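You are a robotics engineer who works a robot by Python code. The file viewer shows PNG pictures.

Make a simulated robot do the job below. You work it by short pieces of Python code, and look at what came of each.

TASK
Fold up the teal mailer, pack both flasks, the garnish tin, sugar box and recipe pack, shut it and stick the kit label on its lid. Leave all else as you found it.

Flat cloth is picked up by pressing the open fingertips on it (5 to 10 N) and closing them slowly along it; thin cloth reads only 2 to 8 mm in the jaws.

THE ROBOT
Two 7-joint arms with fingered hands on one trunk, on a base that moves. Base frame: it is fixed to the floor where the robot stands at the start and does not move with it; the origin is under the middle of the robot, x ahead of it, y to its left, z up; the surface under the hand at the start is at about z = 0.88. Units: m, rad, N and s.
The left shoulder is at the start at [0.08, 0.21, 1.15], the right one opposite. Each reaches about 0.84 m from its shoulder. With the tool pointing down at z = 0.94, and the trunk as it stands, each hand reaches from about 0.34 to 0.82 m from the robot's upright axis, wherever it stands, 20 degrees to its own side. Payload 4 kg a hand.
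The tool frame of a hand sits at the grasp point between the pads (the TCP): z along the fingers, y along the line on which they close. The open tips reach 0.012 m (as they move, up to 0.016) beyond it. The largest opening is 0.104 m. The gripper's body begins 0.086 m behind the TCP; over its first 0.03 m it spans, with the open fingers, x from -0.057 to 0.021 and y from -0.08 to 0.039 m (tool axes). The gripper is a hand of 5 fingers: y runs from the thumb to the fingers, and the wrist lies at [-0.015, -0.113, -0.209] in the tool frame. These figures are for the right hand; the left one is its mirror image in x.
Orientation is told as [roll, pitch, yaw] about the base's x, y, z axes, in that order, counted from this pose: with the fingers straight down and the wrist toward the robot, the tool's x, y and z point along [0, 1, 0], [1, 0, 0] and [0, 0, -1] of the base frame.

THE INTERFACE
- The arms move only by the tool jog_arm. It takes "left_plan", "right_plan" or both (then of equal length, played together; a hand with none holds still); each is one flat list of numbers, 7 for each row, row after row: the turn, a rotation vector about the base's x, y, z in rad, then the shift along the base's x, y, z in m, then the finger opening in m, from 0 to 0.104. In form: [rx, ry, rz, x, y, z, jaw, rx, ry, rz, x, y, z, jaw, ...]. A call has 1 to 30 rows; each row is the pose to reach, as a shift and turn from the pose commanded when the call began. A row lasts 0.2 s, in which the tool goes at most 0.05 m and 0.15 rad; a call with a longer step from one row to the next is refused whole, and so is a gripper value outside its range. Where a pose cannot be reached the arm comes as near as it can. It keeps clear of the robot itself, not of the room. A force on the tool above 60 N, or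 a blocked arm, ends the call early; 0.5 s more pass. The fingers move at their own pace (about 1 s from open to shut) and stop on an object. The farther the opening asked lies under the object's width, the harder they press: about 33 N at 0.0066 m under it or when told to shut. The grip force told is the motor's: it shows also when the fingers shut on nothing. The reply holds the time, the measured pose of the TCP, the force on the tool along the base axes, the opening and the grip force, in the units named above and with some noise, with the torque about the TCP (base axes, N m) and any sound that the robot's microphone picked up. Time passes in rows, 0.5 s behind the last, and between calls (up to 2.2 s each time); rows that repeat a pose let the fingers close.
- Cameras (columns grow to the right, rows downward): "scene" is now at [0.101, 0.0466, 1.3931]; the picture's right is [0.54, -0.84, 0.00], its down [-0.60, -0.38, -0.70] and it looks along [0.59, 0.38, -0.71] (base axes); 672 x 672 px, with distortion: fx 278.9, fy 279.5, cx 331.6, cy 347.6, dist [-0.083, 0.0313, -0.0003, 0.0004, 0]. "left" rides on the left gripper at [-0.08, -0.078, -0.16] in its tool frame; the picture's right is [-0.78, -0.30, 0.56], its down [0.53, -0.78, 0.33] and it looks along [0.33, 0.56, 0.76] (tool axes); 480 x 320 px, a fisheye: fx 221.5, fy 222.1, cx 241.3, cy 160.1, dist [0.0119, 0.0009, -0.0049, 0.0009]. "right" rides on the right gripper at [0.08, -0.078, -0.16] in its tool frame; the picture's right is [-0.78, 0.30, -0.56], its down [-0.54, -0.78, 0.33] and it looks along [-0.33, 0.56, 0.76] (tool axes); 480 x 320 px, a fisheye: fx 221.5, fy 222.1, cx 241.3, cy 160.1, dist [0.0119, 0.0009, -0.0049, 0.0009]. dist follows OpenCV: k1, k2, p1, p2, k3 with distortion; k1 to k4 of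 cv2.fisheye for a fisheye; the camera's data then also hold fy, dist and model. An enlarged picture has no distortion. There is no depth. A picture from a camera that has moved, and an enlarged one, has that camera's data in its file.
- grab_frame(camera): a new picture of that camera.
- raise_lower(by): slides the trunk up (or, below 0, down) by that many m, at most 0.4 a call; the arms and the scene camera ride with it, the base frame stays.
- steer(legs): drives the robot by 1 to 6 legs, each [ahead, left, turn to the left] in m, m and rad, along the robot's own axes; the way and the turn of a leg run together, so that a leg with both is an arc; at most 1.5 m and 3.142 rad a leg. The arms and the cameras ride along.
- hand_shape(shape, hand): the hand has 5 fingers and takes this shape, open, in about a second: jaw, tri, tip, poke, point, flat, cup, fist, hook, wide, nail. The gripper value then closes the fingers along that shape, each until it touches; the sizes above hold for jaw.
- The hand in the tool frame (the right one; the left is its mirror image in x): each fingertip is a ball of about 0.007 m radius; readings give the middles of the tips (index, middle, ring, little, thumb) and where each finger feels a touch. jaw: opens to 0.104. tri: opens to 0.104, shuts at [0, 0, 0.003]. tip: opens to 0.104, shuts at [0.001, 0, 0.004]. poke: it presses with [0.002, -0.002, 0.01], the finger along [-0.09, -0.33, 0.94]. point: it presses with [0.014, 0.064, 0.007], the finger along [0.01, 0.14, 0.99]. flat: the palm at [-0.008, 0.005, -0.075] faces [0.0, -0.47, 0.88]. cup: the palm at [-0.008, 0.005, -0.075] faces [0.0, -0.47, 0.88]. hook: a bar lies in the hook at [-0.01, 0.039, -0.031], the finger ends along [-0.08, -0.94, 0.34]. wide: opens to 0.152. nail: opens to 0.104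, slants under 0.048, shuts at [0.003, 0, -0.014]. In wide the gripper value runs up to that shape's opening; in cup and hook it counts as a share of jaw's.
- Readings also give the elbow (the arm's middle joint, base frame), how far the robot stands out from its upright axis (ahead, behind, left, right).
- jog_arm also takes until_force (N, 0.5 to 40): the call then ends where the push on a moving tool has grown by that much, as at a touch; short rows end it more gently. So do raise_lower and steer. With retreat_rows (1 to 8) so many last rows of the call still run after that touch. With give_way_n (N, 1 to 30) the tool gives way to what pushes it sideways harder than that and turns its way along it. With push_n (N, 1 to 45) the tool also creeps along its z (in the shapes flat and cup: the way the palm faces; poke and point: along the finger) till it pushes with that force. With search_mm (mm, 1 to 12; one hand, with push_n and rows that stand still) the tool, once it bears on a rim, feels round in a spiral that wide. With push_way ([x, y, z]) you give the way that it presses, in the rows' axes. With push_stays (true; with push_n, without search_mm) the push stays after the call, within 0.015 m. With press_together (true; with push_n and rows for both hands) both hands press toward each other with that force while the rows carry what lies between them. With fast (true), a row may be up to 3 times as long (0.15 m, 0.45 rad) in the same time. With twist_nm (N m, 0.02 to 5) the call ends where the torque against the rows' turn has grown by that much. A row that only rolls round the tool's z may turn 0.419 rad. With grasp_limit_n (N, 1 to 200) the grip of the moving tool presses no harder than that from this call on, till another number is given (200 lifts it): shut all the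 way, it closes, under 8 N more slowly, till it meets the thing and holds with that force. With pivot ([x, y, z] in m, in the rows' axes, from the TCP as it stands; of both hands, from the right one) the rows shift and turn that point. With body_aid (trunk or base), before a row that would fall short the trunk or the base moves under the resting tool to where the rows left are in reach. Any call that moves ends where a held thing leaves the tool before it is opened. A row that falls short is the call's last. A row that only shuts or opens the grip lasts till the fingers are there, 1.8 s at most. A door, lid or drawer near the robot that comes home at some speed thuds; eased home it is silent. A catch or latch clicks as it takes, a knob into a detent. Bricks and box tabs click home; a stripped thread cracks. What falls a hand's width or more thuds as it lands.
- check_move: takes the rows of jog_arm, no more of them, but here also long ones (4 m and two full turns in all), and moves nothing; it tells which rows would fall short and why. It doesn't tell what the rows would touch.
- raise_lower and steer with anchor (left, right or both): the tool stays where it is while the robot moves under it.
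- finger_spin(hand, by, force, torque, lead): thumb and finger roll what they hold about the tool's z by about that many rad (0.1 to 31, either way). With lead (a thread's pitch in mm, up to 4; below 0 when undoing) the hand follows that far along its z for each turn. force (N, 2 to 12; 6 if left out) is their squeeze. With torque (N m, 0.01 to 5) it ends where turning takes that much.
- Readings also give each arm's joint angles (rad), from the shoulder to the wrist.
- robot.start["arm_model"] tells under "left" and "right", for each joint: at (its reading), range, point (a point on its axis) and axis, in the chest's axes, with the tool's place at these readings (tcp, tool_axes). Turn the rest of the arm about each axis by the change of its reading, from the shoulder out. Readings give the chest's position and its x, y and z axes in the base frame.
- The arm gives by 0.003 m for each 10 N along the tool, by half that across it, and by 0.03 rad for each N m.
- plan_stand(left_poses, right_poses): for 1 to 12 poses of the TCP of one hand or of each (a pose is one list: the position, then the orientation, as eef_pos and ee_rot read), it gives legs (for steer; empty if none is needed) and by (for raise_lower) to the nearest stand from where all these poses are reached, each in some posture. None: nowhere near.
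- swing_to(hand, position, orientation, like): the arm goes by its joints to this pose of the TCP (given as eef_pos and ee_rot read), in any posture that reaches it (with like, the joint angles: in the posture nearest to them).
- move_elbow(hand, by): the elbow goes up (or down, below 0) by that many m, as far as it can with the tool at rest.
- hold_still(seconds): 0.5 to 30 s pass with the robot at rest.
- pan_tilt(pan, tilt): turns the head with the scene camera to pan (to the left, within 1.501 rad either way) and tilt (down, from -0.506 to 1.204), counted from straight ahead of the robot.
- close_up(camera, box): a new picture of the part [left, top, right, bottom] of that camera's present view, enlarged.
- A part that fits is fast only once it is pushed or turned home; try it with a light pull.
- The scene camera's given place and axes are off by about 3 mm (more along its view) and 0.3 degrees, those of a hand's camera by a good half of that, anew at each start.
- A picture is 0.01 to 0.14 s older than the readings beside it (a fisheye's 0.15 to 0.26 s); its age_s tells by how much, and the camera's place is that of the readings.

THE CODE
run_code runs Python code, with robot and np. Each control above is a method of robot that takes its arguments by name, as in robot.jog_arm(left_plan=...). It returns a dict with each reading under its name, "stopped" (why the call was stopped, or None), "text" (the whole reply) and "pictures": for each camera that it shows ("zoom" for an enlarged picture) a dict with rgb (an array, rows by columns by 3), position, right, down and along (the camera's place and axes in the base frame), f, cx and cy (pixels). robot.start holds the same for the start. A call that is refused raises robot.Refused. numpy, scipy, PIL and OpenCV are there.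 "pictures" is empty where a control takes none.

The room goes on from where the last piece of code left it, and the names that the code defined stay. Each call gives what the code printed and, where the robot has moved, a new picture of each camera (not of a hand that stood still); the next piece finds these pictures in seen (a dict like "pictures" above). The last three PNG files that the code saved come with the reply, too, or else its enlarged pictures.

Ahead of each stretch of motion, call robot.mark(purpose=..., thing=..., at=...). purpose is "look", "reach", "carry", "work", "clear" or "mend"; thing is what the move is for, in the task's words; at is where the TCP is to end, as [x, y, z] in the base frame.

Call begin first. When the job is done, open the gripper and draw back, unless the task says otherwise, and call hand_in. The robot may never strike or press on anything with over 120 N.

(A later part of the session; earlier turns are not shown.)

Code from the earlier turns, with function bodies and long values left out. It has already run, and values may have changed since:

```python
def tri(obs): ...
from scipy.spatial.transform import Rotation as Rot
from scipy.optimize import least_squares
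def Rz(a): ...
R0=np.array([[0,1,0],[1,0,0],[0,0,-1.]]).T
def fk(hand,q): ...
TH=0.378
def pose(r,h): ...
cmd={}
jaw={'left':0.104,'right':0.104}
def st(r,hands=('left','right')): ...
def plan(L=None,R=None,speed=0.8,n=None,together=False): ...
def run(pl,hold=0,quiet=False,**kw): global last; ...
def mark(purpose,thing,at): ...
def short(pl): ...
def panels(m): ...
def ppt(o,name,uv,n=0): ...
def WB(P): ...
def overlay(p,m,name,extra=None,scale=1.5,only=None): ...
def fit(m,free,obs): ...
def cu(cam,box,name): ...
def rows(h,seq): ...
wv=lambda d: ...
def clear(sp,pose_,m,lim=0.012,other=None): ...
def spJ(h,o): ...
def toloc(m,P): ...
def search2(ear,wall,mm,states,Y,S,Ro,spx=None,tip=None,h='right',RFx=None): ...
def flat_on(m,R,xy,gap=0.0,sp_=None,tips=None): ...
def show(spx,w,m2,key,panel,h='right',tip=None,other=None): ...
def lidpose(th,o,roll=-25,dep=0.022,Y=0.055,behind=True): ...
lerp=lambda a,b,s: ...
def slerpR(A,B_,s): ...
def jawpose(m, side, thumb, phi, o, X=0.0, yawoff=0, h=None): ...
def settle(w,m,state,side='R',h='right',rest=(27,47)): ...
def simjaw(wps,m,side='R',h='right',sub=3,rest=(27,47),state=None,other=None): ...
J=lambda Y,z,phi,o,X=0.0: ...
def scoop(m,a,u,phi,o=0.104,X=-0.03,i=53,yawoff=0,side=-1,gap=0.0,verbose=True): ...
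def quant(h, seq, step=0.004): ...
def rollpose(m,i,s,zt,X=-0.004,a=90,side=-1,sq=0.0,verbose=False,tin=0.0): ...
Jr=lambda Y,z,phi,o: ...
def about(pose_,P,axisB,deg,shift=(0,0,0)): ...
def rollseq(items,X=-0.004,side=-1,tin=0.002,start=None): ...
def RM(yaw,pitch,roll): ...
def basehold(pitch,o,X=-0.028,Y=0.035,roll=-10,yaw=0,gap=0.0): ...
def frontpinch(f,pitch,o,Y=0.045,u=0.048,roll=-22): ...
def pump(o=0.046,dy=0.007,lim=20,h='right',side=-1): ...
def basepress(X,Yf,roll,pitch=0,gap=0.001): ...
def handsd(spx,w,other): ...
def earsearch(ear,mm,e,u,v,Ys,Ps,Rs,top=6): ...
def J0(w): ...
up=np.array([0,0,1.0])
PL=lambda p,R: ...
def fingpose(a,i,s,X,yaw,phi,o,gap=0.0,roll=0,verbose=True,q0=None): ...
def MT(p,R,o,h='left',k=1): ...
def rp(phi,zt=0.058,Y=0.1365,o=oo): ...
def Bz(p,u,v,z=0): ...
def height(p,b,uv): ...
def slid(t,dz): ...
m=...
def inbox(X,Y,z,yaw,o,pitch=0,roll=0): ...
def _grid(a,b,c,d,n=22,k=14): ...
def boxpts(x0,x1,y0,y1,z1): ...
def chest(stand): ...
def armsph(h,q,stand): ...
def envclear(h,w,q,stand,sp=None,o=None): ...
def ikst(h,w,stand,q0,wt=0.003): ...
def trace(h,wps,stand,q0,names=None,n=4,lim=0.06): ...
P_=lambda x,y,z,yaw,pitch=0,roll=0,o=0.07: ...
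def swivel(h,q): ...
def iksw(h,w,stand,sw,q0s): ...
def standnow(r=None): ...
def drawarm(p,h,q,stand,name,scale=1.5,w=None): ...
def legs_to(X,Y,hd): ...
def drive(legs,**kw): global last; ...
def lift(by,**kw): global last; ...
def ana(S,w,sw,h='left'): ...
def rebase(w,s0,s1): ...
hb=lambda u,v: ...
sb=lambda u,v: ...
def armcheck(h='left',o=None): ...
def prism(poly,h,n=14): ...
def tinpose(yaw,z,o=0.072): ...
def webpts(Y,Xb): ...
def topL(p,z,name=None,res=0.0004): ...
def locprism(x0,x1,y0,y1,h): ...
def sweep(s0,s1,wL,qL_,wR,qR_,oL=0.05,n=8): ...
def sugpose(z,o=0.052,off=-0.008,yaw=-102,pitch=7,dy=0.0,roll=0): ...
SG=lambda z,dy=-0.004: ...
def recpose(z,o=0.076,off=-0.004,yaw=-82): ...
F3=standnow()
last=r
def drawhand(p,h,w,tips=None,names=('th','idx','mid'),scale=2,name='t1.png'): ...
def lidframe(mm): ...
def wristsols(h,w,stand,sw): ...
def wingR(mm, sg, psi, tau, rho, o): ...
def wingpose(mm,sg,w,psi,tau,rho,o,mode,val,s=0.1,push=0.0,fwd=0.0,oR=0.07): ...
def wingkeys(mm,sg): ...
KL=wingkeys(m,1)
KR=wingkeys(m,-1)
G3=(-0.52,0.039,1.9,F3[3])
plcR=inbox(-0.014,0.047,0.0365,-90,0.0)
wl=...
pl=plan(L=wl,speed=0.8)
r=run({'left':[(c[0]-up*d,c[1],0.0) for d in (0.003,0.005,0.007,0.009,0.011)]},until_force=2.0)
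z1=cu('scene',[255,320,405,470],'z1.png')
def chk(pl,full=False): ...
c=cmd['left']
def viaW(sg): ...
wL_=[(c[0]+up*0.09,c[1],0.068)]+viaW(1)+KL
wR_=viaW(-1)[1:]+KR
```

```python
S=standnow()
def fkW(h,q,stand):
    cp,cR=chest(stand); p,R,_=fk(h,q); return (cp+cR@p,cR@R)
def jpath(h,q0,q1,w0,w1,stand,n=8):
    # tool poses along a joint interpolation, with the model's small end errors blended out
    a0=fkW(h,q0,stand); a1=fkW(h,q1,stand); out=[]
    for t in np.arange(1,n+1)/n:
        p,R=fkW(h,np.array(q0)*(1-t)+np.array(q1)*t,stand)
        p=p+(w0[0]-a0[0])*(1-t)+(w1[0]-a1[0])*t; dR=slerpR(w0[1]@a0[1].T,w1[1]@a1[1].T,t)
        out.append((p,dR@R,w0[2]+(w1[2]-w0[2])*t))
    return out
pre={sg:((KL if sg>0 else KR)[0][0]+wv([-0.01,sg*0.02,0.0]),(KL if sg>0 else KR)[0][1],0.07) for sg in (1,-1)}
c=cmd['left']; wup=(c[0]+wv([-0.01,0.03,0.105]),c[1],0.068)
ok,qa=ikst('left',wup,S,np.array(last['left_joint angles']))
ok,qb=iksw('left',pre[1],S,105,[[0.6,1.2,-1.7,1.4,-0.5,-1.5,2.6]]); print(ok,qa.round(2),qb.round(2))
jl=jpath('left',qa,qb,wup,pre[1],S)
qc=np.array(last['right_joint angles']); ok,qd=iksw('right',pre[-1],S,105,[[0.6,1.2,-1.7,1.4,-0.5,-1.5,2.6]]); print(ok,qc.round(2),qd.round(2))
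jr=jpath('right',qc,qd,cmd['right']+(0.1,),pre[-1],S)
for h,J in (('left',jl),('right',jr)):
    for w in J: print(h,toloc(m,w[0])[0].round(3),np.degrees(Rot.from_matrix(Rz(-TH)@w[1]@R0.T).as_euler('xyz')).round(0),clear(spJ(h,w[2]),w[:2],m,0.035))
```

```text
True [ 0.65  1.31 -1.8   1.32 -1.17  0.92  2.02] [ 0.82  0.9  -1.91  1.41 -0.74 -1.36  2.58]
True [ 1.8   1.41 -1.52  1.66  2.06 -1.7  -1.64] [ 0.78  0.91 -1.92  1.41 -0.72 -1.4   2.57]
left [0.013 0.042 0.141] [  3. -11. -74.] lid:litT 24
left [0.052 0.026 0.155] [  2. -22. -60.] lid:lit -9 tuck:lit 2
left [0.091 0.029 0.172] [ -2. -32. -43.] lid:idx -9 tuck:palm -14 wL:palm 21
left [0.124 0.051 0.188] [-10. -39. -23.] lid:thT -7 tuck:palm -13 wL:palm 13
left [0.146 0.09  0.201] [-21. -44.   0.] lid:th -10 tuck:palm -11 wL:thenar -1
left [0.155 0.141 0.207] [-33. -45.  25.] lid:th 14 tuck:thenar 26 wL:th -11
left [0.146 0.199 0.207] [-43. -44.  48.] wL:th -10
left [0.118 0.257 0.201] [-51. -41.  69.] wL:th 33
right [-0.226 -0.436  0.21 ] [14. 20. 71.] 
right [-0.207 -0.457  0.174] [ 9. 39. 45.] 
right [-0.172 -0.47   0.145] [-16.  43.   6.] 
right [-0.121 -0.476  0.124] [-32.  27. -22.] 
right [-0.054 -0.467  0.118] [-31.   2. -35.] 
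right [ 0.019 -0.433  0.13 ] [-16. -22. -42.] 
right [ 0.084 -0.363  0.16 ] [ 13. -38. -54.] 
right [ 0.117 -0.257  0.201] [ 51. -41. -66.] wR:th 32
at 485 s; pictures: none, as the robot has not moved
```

```python
def qat(h,Pw,wr,sw,stand,q0):
    def f(x):
        q=np.r_[x,wr]; return np.r_[(fkW(h,q,stand)[0]-Pw)*10,np.radians(swivel(h,q)-sw)]
    s=least_squares(f,q0[:4]); return np.r_[s.x,wr]
qm=qat('left',inbox(-0.015,0.185,0.185,0,0)[0],[-0.95,0.0,2.25],93,S,qa); print(qm.round(2))
qm2=qat('left',inbox(0.05,0.27,0.2,0,0)[0],[-0.85,-0.85,2.45],100,S,qm); print(qm2.round(2))
wm=fkW('left',qm,S)+(0.07,); wm2=fkW('left',qm2,S)+(0.07,)
jl=jpath('left',qa,qm,wup,wm,S,3)+jpath('left',qm,qm2,wm,wm2,S,3)+jpath('left',qm2,qb,wm2,pre[1],S,2)
cR_=cmd['right']
jr=[(cR_[0]+(pre[-1][0]-cR_[0])*t+wv([-0.02,-0.05,0])*np.sin(np.pi*t),slerpR(cR_[1],pre[-1][1],t),0.104-0.034*t) for t in np.arange(1,7)/6]
for h,J,q in (('left',jl,qa),('right',jr,qc)):
    for w in J:
        ok,q=iksw(h,w,S,95,[q]); print(h,toloc(m,w[0])[0].round(3),np.degrees(Rot.from_matrix(Rz(-TH)@w[1]@R0.T).as_euler('xyz')).round(0),clear(spJ(h,w[2]),w[:2],m,0.035),ok,q.round(1))
j0=jaw['left']; jaw['left']=0.068
plA=plan(L=[(c[0]+up*0.05,c[1],0.068),wup]+jl,R=jr,speed=0.85); jaw['left']=j0
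print(len(plA['left']),chk(plA))
```

```text
[ 1.45  1.15 -2.08  1.79 -0.95  0.    2.25]
[ 1.35  1.   -2.13  1.74 -0.85 -0.85  2.45]
left [-0.021  0.102  0.136] [ -1. -12. -67.]  True [ 0.9  1.2 -1.8  1.5 -1.2  0.7  2.1]
left [-0.017  0.137  0.153] [ -6. -23. -43.]  True [ 1.2  1.1 -1.9  1.6 -1.2  0.4  2.3]
left [-0.015  0.185  0.182] [-18. -31. -15.]  True [ 1.5  1.1 -2.1  1.8 -1.6  0.   2.9]
left [0.021 0.206 0.191] [-24. -35.   3.]  True [ 1.4  1.1 -2.1  1.8 -0.9 -0.3  2.3]
left [0.043 0.235 0.196] [-31. -37.  22.]  True [ 1.4  1.1 -2.1  1.8 -0.9 -0.6  2.4]
left [0.05  0.27  0.197] [-38. -38.  41.]  True [ 1.3  1.1 -2.2  1.7 -0.8 -0.9  2.5]
left [0.095 0.27  0.201] [-44. -40.  55.]  True [ 1.   1.  -2.1  1.6 -0.7 -1.2  2.6]
left [0.118 0.257 0.201] [-51. -41.  69.] wL:th 33 True [ 0.8  1.  -2.   1.4 -0.6 -1.4  2.7]
right [-0.185 -0.408  0.248] [ -3. -12.  71.]  False [ 1.8  1.4 -1.6  1.6  2.3 -1.4 -1.6]
right [-0.135 -0.401  0.239] [ -3. -25.  51.]  False [ 1.8  1.4 -1.8  1.5  2.5 -1.1 -1.6]
right [-0.08  -0.382  0.229] [  4. -36.  27.]  False [ 1.8  1.4 -2.   1.6  2.8 -0.6 -1.7]
right [-0.018 -0.35   0.22 ] [ 17. -44.  -2.]  False [ 1.8  1.1 -2.   1.8  2.8 -0.1 -1.6]
right [ 0.048 -0.307  0.21 ] [ 35. -46. -34.]  True [ 1.4  1.  -2.2  1.7  2.1  0.9 -0.6]
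right [ 0.117 -0.257  0.201] [ 51. -41. -66.] wR:th 32 True [ 0.7  1.  -2.   1.4  2.5  1.5 -0.5]
28 right hand would fall short: row 25, 26, 27, 28 (row 25: joint 1 at its end (1 is at the shoulder); short by 0.009 m and 0.035 rad; another posture of the arm reaches the last pose; with body_aid the robot looks for a place from which the rows are in reach)
at 485 s; pictures: scene
```

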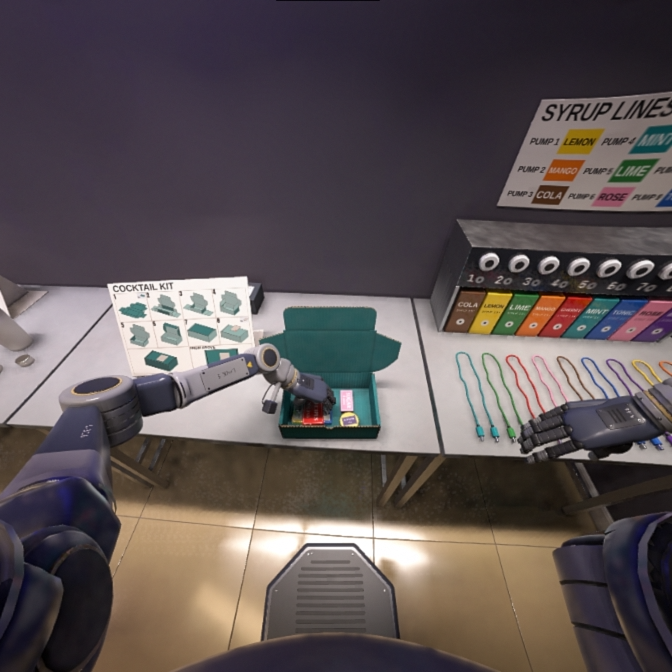

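```python
def rpath(vias):
    return [inbox(x,y,z,yaw,0.08,pi,ro) for x,y,z,yaw,pi,ro in vias]+[pre[-1]]
cands={'a':rpath([(-0.10,-0.36,0.22,40,0,0),(0.02,-0.31,0.21,-10,15,10)]),
       'b':rpath([(-0.08,-0.33,0.22,45,5,0),(0.03,-0.28,0.21,-5,30,10)]),
       'c':rpath([(-0.10,-0.36,0.22,40,-15,0),(0.02,-0.33,0.2,-20,5,10)]),
       'd':rpath([(0.03,-0.26,0.21,-5,40,0)])}
for k,v in cands.items():
    p_=plan(R=v,speed=0.85); print(k,len(p_['right']),chk(p_)); print('   +keys',chk({'right':p_['right'][1::2]+KR}))
print('left+keys',chk({'left':plA['left'][1::2]+KL}))
```

```text
a 26 every row is in reach
   +keys every row is in reach
b 25 every row is in reach
   +keys every row is in reach
c 29 every row is in reach
   +keys every row is in reach
d 25 right hand would fall short: row 22, 23, 24, 25 (row 22: joint 1 at its end (1 is at the shoulder); short by 0.008 m and 0.07 rad; another posture of the arm reaches the last pose; with body_aid the robot looks for a place from which the rows are in reach)
   +keys right hand would fall short: row 11, 12, 13, 14, 15, 21, 22, 23, 24 (row 11: joint 1 at its end (1 is at the shoulder); short by 0.008 m and 0.07 rad; another posture of the arm reaches the last pose; with body_aid the robot looks for a place from which the rows are in reach)
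left+keys every row is in reach
at 485 s; pictures: scene
```

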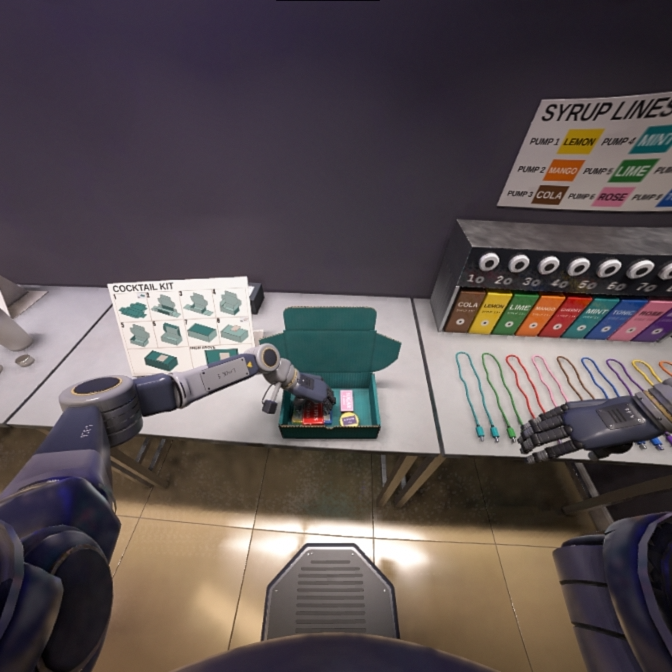

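```python
c=cmd['left']
mark('clear','recipe pack',wup[0])
r=run({'left':[(c[0],c[1],0.068)]},quiet=True)
plA=plan(L=[(c[0]+up*0.05,c[1],0.068),wup]+jl,R=cands['a'],speed=0.85)
bad=[(i,h,clear(spJ(h,w[2]),w[:2],m,0.018)) for h in plA for i,w in enumerate(plA[h]) if clear(spJ(h,w[2]),w[:2],m,0.018)]
print(bad,len(plA['left']),chk(plA))
mark('reach','teal mailer (lid wings)',KL[1][0])
r=run(plA); armcheck('left'); armcheck('right')
z1=cu('scene',[200,260,460,520],'z1.png'); overlay(z1,m,'o1.png')
```

```text
[] 28 every row is in reach
left B [0.1072 0.3168 0.2024] roll,-pitch,yaw [-50.5 -40.8  69.3] F [ 0.5  0.4 -0.2] T [-0.01  0.    0.02] open 0.0708 grip 0.1 q [ 0.87  0.7  -1.72  1.41 -0.95 -1.23  2.43]
right B [ 0.1246 -0.1957  0.2029] roll,-pitch,yaw [ 50.6 -40.2 -65.6] F [-1.1 -0.7  0.6] T [ 0.02 -0.01  0.  ] open 0.0719 grip 0.0 q [ 0.75  0.31 -1.14  1.42 -1.31 -0.88  2.23]
  > left joints allow a turn about the tool's z of: [2.443, -4.712]
  > right joints allow a turn about the tool's z of: [4.712, -2.618]
swivel 123 elbow [-0.34  0.42  0.27] {'cardH': 113, 'boxA': 94, 'boxH': 32}
swivel 159 elbow [-0.38 -0.24  0.21] {'boxA': 96, 'boxH': 30}
at 493 s; pictures: scene, right, left, z1.png, o1.png
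```

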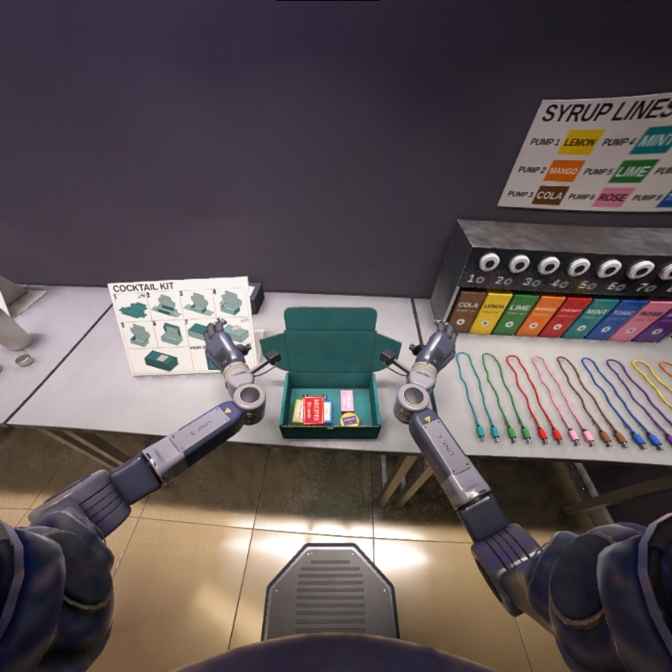

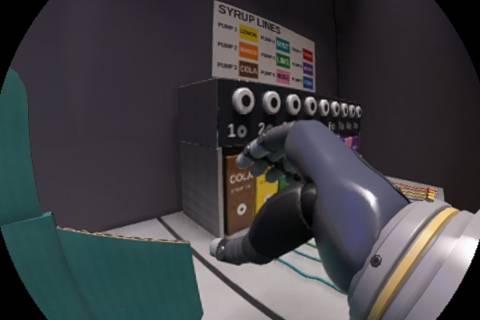

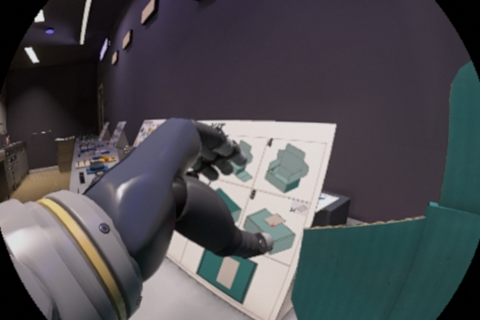

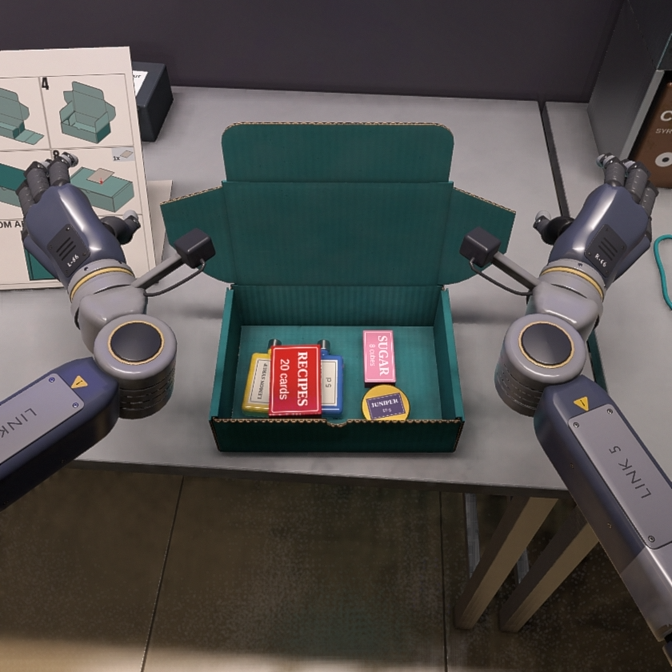

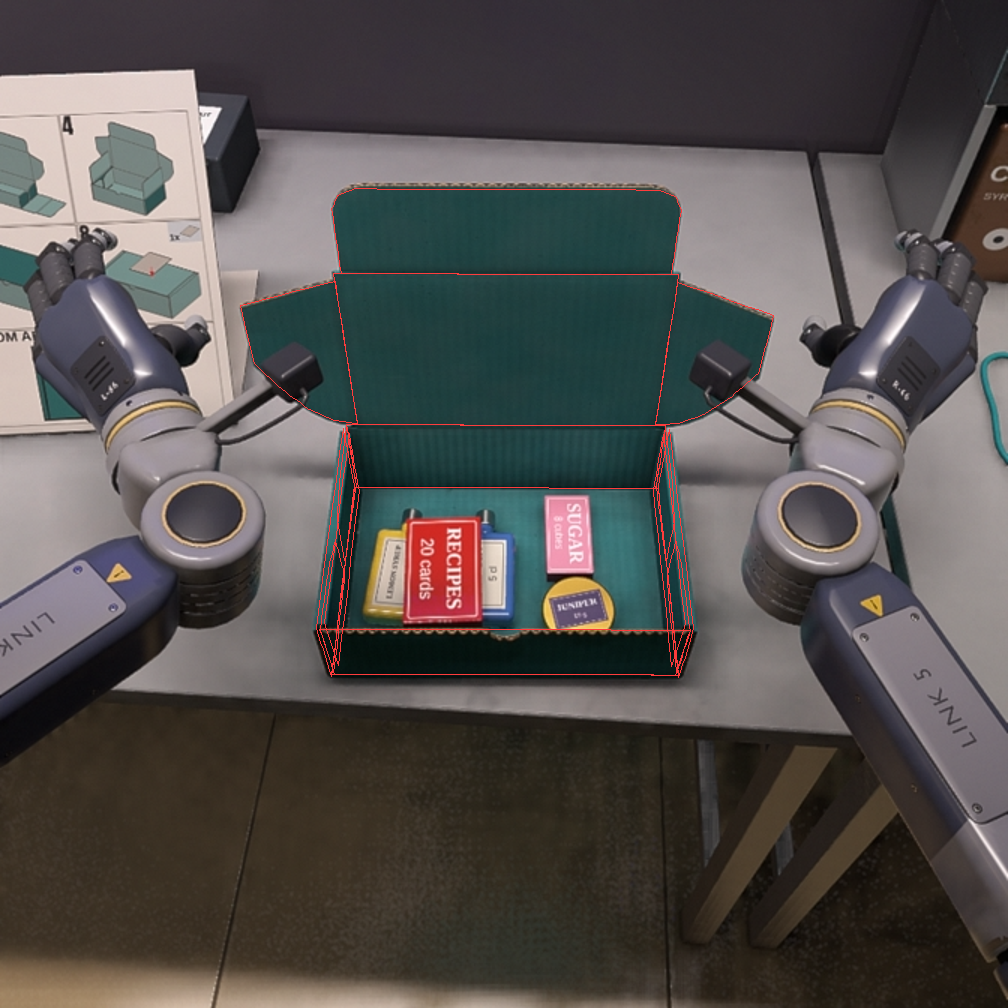

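```python
zl=cu('left',[230,150,480,320],None); zr=cu('right',[0,150,250,320],None); zs=cu('scene',[245,290,415,460],None)
overlay(zl,m,'t1.png',scale=2,only=('wL','lid','tuck')); overlay(zr,m,'t2.png',scale=2,only=('wR','lid','tuck')); overlay(zs,m,'t3.png',only=('wL','wR','lid','tuck'))
print(m)
```

```text
{'x': -0.0026, 'y': 0.056, 'yaw': 1.8956, 'z': 0.003, 'tilt': 0, 'f': 88.3616, 'b': 84.9545, 'lid': 1.3325, 'tuck': 0, 'eFL': 90, 'eFR': 90, 'eBL': 90, 'eBR': 90, 'sL': 90, 'sR': 90, 'iL': 180, 'iR': 180, 'wL': -0.6169, 'wR': 6}
at 493 s; pictures: t1.png, t2.png, t3.png
```

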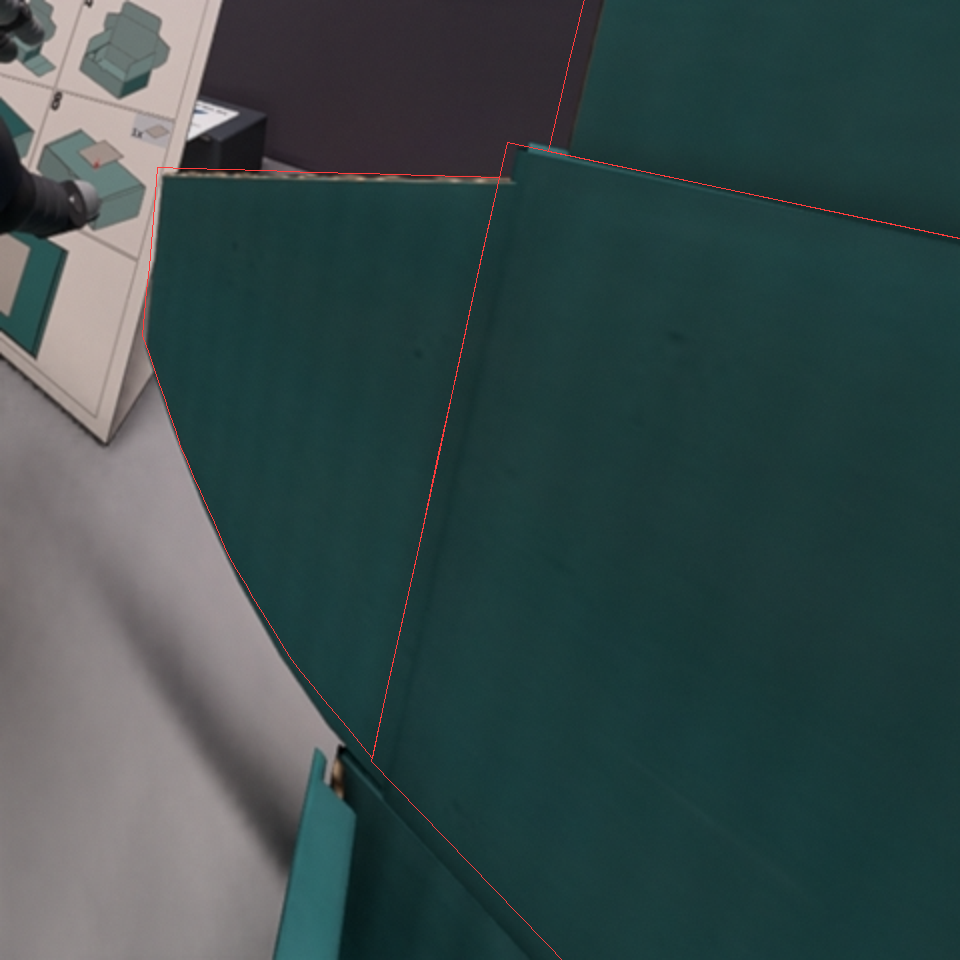

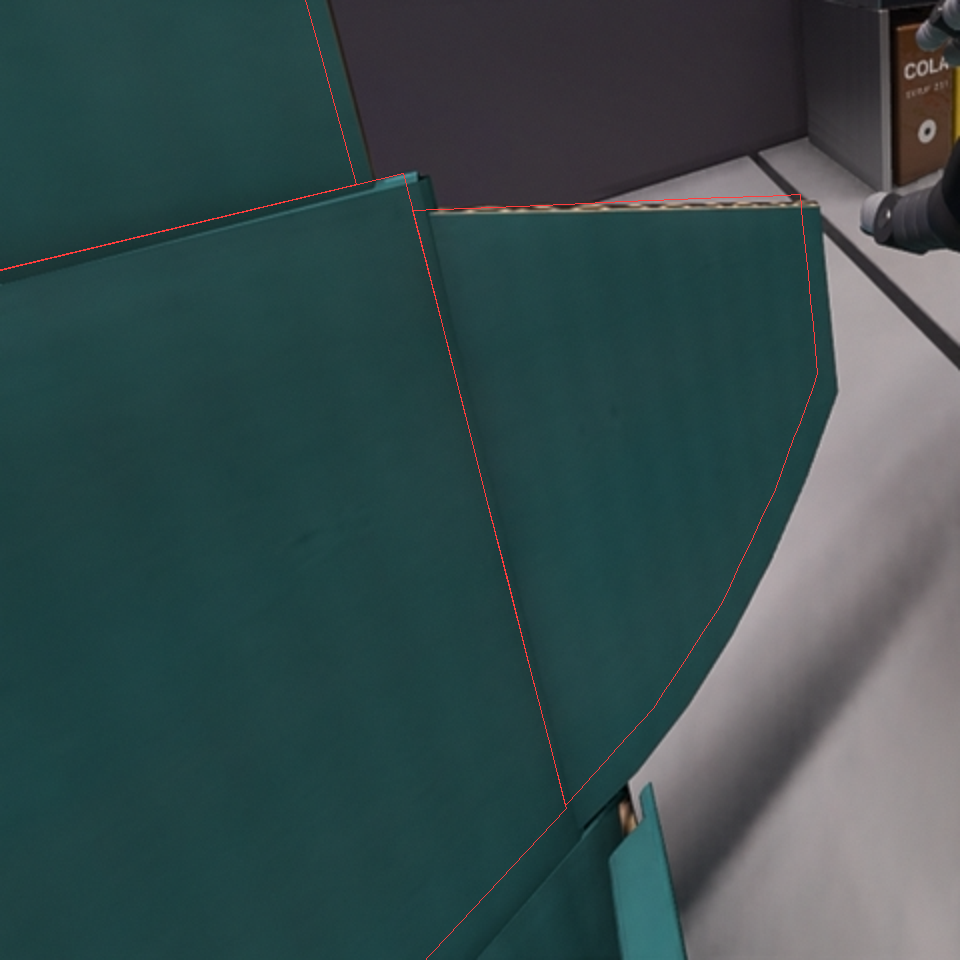

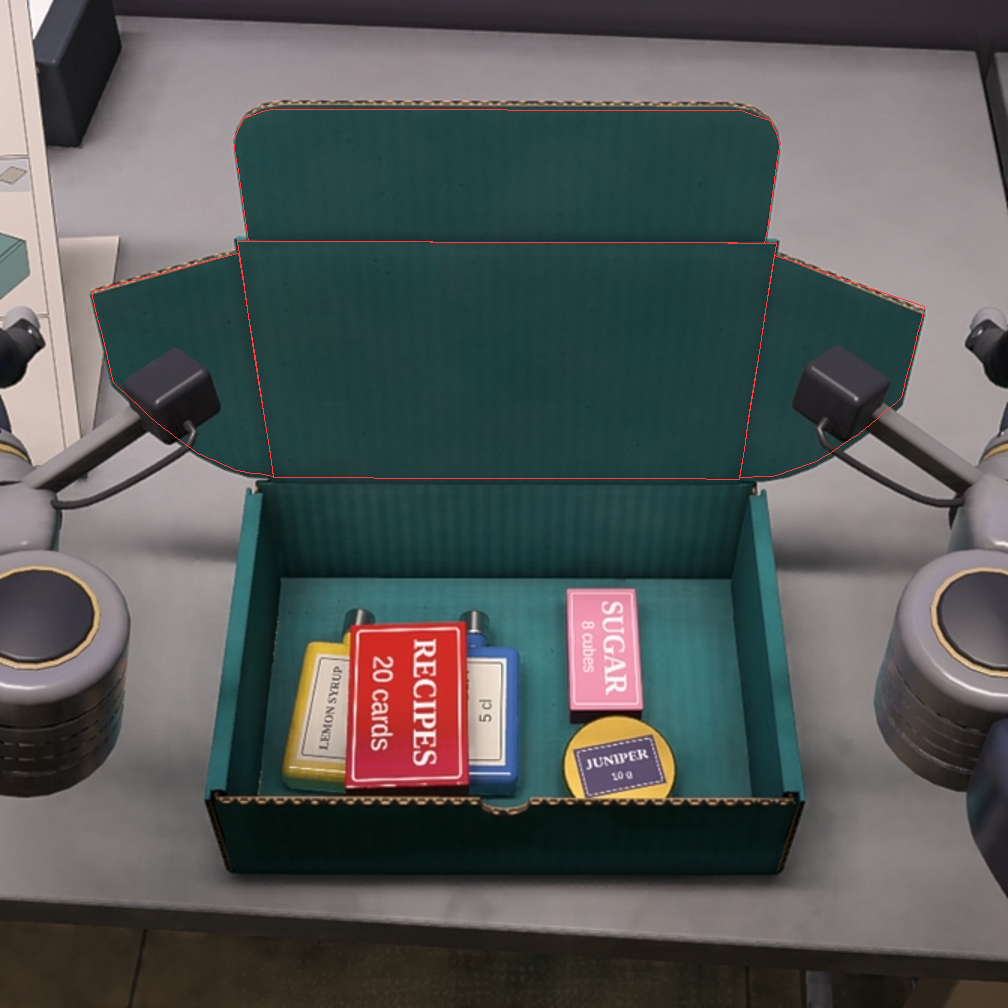

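```python
f2=lambda u,v,s=2:((u+0.5)/s-0.5,(v+0.5)/s-0.5)
for n,p,a,b in [('Ltop',zl,(161,177),(92,294)),('Llow',zl,(147,345),(112,385)),('Llid',zl,(530,150),(238,243)),('Rtop',zr,(820,207),(923,313)),('Rlow',zr,(837,391),(901,404)),('Rlid',zr,(418,180),(778,244))]:
    X,e=tri([(p,*f2(*a)),(zs,*f2(*b,1.5))]); print(n,toloc(m,X)[0].round(4),e)
o=panels(m); print([toloc(m,WB(ppt(o,k,i)))[0].round(4) for k,i in (('wL',5),('wL',4),('lid',1),('wR',5),('wR',4),('lid',2))])
obs=[(zl,'wL',5,f2(161,177)),(zl,'wL',4,f2(147,345)),(zl,'lid',1,f2(530,150)),(zr,'wR',5,f2(820,207)),(zr,'wR',4,f2(837,391)),(zr,'lid',2,f2(418,180)),
     (zs,'wL',5,f2(92,294,1.5)),(zs,'wR',5,f2(923,313,1.5)),(zs,'lid',1,f2(238,243,1.5)),(zs,'lid',2,f2(778,244,1.5)),(zs,'f',1,f2(795,803,1.5)),(zs,'f',2,f2(217,801,1.5))]
mw=fit(m,['x','y','yaw','lid','wL','wR'],obs)
```

```text
Ltop [0.1003 0.1868 0.2005] [0.0003 0.0003]
Llow [0.1122 0.1944 0.1218] [0. 0.]
Llid [0.0956 0.1153 0.2372] [0.001 0.001]
Rtop [ 0.0833 -0.1858  0.2054] [0.0025 0.0025]
Rlow [ 0.056  -0.1748  0.1772] [0.0007 0.0007]
Rlid [ 0.1002 -0.1181  0.2339] [0. 0.]
[array([0.0969, 0.186 , 0.2054]), array([0.0931, 0.186 , 0.1465]), array([0.0982, 0.117 , 0.2364]), array([ 0.089 , -0.1856,  0.2059]), array([ 0.0852, -0.1856,  0.147 ]), array([ 0.0982, -0.117 ,  0.2364])]
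{'x': -0.0044, 'y': 0.0545, 'yaw': 1.6715, 'lid': 1.3029, 'wL': 0.2332, 'wR': 10.3426} res [-0.6 -2.4 -1.3 -0.8 -3.7 -0.9 -1.1 -1.8 -1.  -1.1 -0.  -2.6  1.6  0.8  4.6  4.2  2.   0.4  2.2  2.   1.9  0.8  0.2 -0.4]
at 493 s; pictures: none, as the robot has not moved
```

```python
m.update(x=-0.0038,y=0.0543,yaw=1.75,wL=0,wR=8)
WP=lambda sg,w,psi,tau,rho,o,mode,val,**kw:wingpose(m,sg,w,psi,tau,rho,o,mode,val,s=0.092,**kw)
Lt=WP(1,0,6,30,45,0.07,'edge',0.022); Ls=WP(1,0,6,30,45,0.07,'edge',0.022,push=0.002)
Rt=WP(-1,8,0,30,45,0.07,'edge',0.022)
pl=plan(L=[WP(1,0,6,30,45,0.07,'edge',0.022,push=-0.008),Lt],R=[WP(-1,8,0,30,45,0.07,'edge',0.022,push=-0.008),Rt],n=6)
seqR=[WP(-1,8,0,30,45,0.07,'edge',0.022,push=0.004,fwd=0.005),WP(-1,20,0,30,45,0.07,'edge',0.022,push=0.007,fwd=0.002),WP(-1,33,0,30,45,0.07,'edge',0.022,push=0.008),WP(-1,50,0,30,45,0.07,'edge',0.022,push=0.004)]
print(chk({'left':pl['left']+[Ls]*4,'right':pl['right']+seqR}))
mark('work','teal mailer (right lid wing)',seqR[-1][0])
r=run(pl)
zl=cu('left',[200,150,360,310],'t1.png'); zr=cu('right',[120,150,280,310],'t2.png')
```

```text
every row is in reach
left B [0.1171 0.2827 0.2008] roll,-pitch,yaw [-50.3 -40.3  63.2] F [0.  4.4 0.3] T [ 0.1   0.03 -0.17] open 0.0698 grip 0.1 q [ 0.82  0.72 -1.73  1.4  -0.94 -1.17  2.45]
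right B [ 0.1186 -0.1672  0.202 ] roll,-pitch,yaw [ 50.6 -40.3 -65.6] F [-0.4 -4.3 -0.2] T [-0.08 -0.    0.14] open 0.0715 grip 0.1 q [ 0.66  0.31 -1.14  1.41 -1.31 -0.97  2.24]
  > left_touch: [-, -, -, -, [-0.0047, -0.0504, -0.018]]
  > right_touch: [-, -, -, -, [0.0058, -0.0508, -0.0194]]
  > left joints allow a turn about the tool's z of: [2.967, -4.538]
  > right joints allow a turn about the tool's z of: [4.712, -2.793]
  > heard: click, click
at 494 s; pictures: scene, right, left, t1.png, t2.png
```

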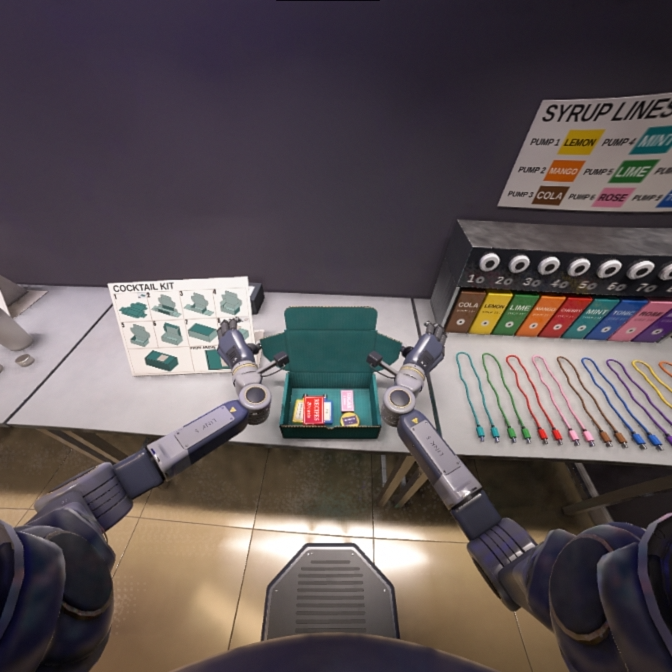

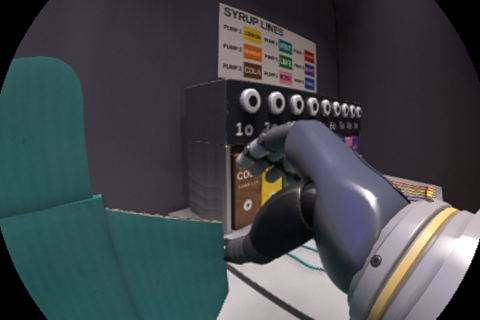

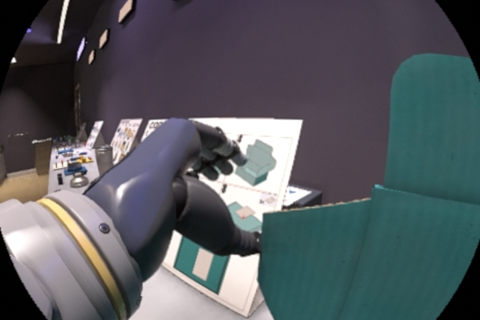

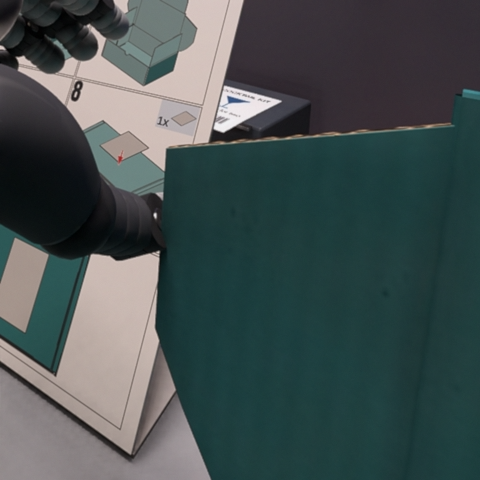

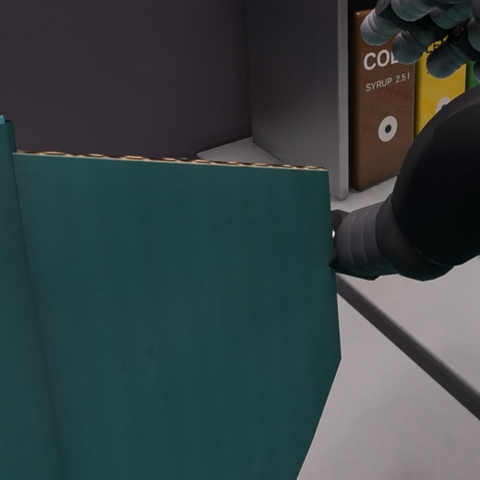

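```python
seqR=[WP(-1,8,0,30,45,0.07,'edge',0.022,push=0.002,fwd=0.005),WP(-1,20,0,30,45,0.07,'edge',0.022,push=0.005,fwd=0.002),WP(-1,33,0,30,45,0.07,'edge',0.022,push=0.006),WP(-1,52,0,30,45,0.07,'edge',0.022,push=0.002)]
pl=plan(R=seqR,n=8)
r=run(pl,hold=1); st(r,('left',))
zs=cu('scene',[245,290,415,460],None); overlay(zs,dict(m,wR=52),'o1.png',only=('wL','wR','lid','tuck','f'))
```

```text
right B [ 0.0736 -0.1412  0.205 ] roll,-pitch,yaw [ 50.5 -40.5 -65.5] F [ 0.4 -1.4  0.2] T [-0.06 -0.03  0.03] open 0.0711 grip 0.0 q [ 0.73  0.13 -1.18  1.54 -1.45 -0.96  2.19]
  > left_touch: [-, -, -, -, [-0.0065, -0.052, -0.0117]]
  > right_touch: [-, -, -, -, [0.0082, -0.053, -0.0249]]
  > right joints allow a turn about the tool's z of: [4.712, -0.698]
left B [0.117  0.2785 0.2006] roll,-pitch,yaw [-50.4 -40.1  63.2] F [0.5 0.1 0. ] T [0.04 0.   0.03] open 0.0694 grip 0.0 q [ 0.82  0.72 -1.73  1.4  -0.94 -1.17  2.45]
  > left_touch: [-, -, -, -, [-0.0065, -0.052, -0.0117]]
  > right_touch: [-, -, -, -, [0.0082, -0.053, -0.0249]]
  > right joints allow a turn about the tool's z of: [4.712, -0.698]
at 497 s; pictures: scene, right, left, o1.png
```

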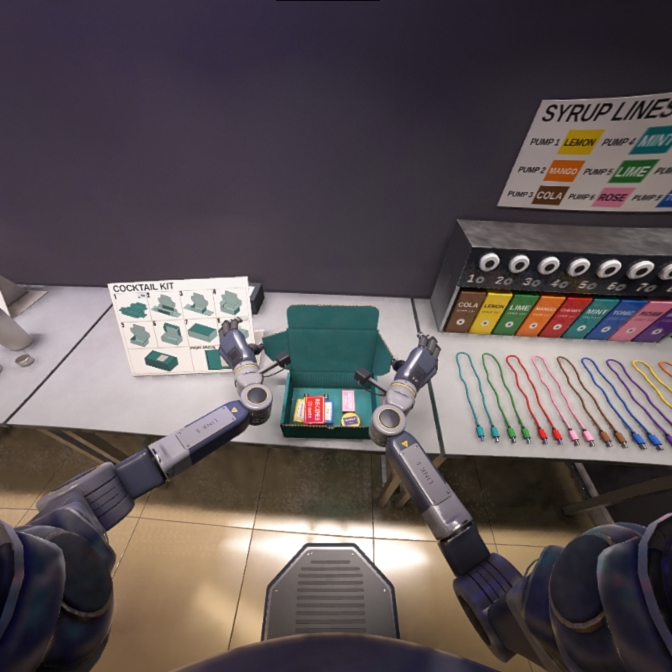

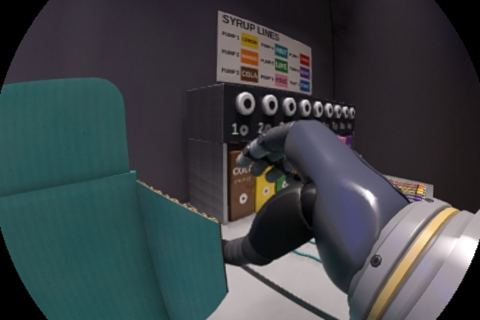

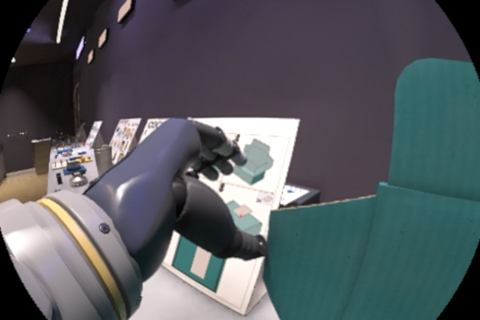

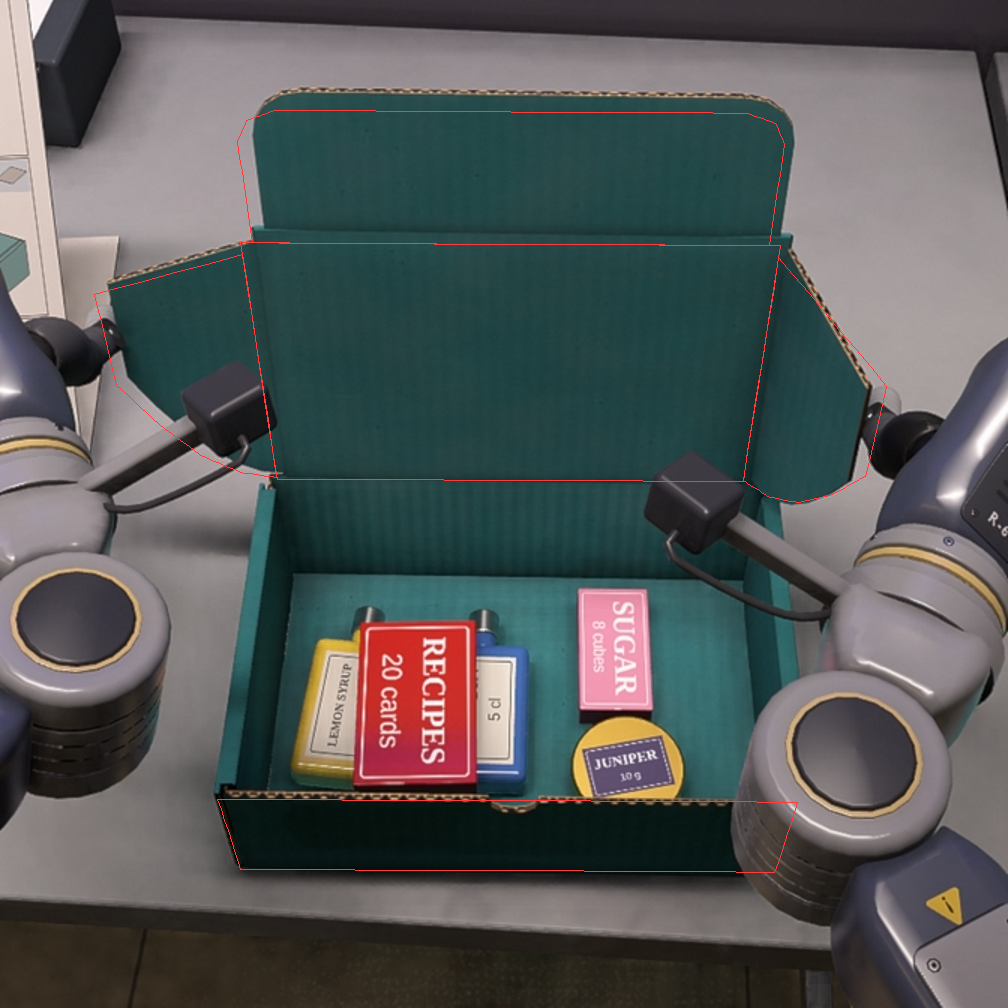

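```python
zl=cu('left',[230,150,480,320],'t1.png'); zr=cu('right',[60,140,260,320],'t2.png')
obs=[(zs,'wL',5,f2(108,284,1.5)),(zs,'wR',5,f2(868,388,1.5)),(zs,'wR',4,f2(851,478,1.5)),(zs,'lid',1,f2(253,230,1.5)),(zs,'lid',2,f2(791,238,1.5)),(zs,'f',2,f2(227,795,1.5)),(zs,'base',(0.0795,0.1195),f2(294,574,1.5)),(zs,'base',(0.0795,-0.1195),f2(745,580,1.5))]
mw=fit(dict(m,wR=60),['x','y','yaw','b','wL','wR'],obs)
overlay(zl,mw,'t1.png',scale=2,only=('wL','lid','tuck')); overlay(zr,mw,'t2.png',scale=2,only=('wR','lid','tuck'))
for h in ('left','right'):
    p,R=pose(last,h); print(h,'thumb touch',toloc(mw,p+R@np.array(last[h+'_touch'][4]))[0].round(4))
o=panels(mw); print([toloc(mw,WB(ppt(o,k,i)))[0].round(4) for k,i in (('wL',5),('wL',4),('wR',5),('wR',4))])
```

```text
{'x': -0.0019, 'y': 0.0501, 'yaw': 1.4082, 'b': 83.6369, 'wL': 0.9283, 'wR': 63.9076} res [-0.1 -0.   1.4 -0.4 -1.   1.6  0.8  0.5 -0.5 -1.5  0.1 -0.9  1.1  1.1 -2.3  0.2]
left thumb touch [0.0975 0.1856 0.1736]
right thumb touch [ 0.0365 -0.1483  0.1844]
[array([0.0998, 0.186 , 0.2051]), array([0.0946, 0.186 , 0.1463]), array([ 0.0392, -0.1473,  0.2105]), array([ 0.034 , -0.1473,  0.1517])]
at 497 s; pictures: t1.png, t2.png
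```

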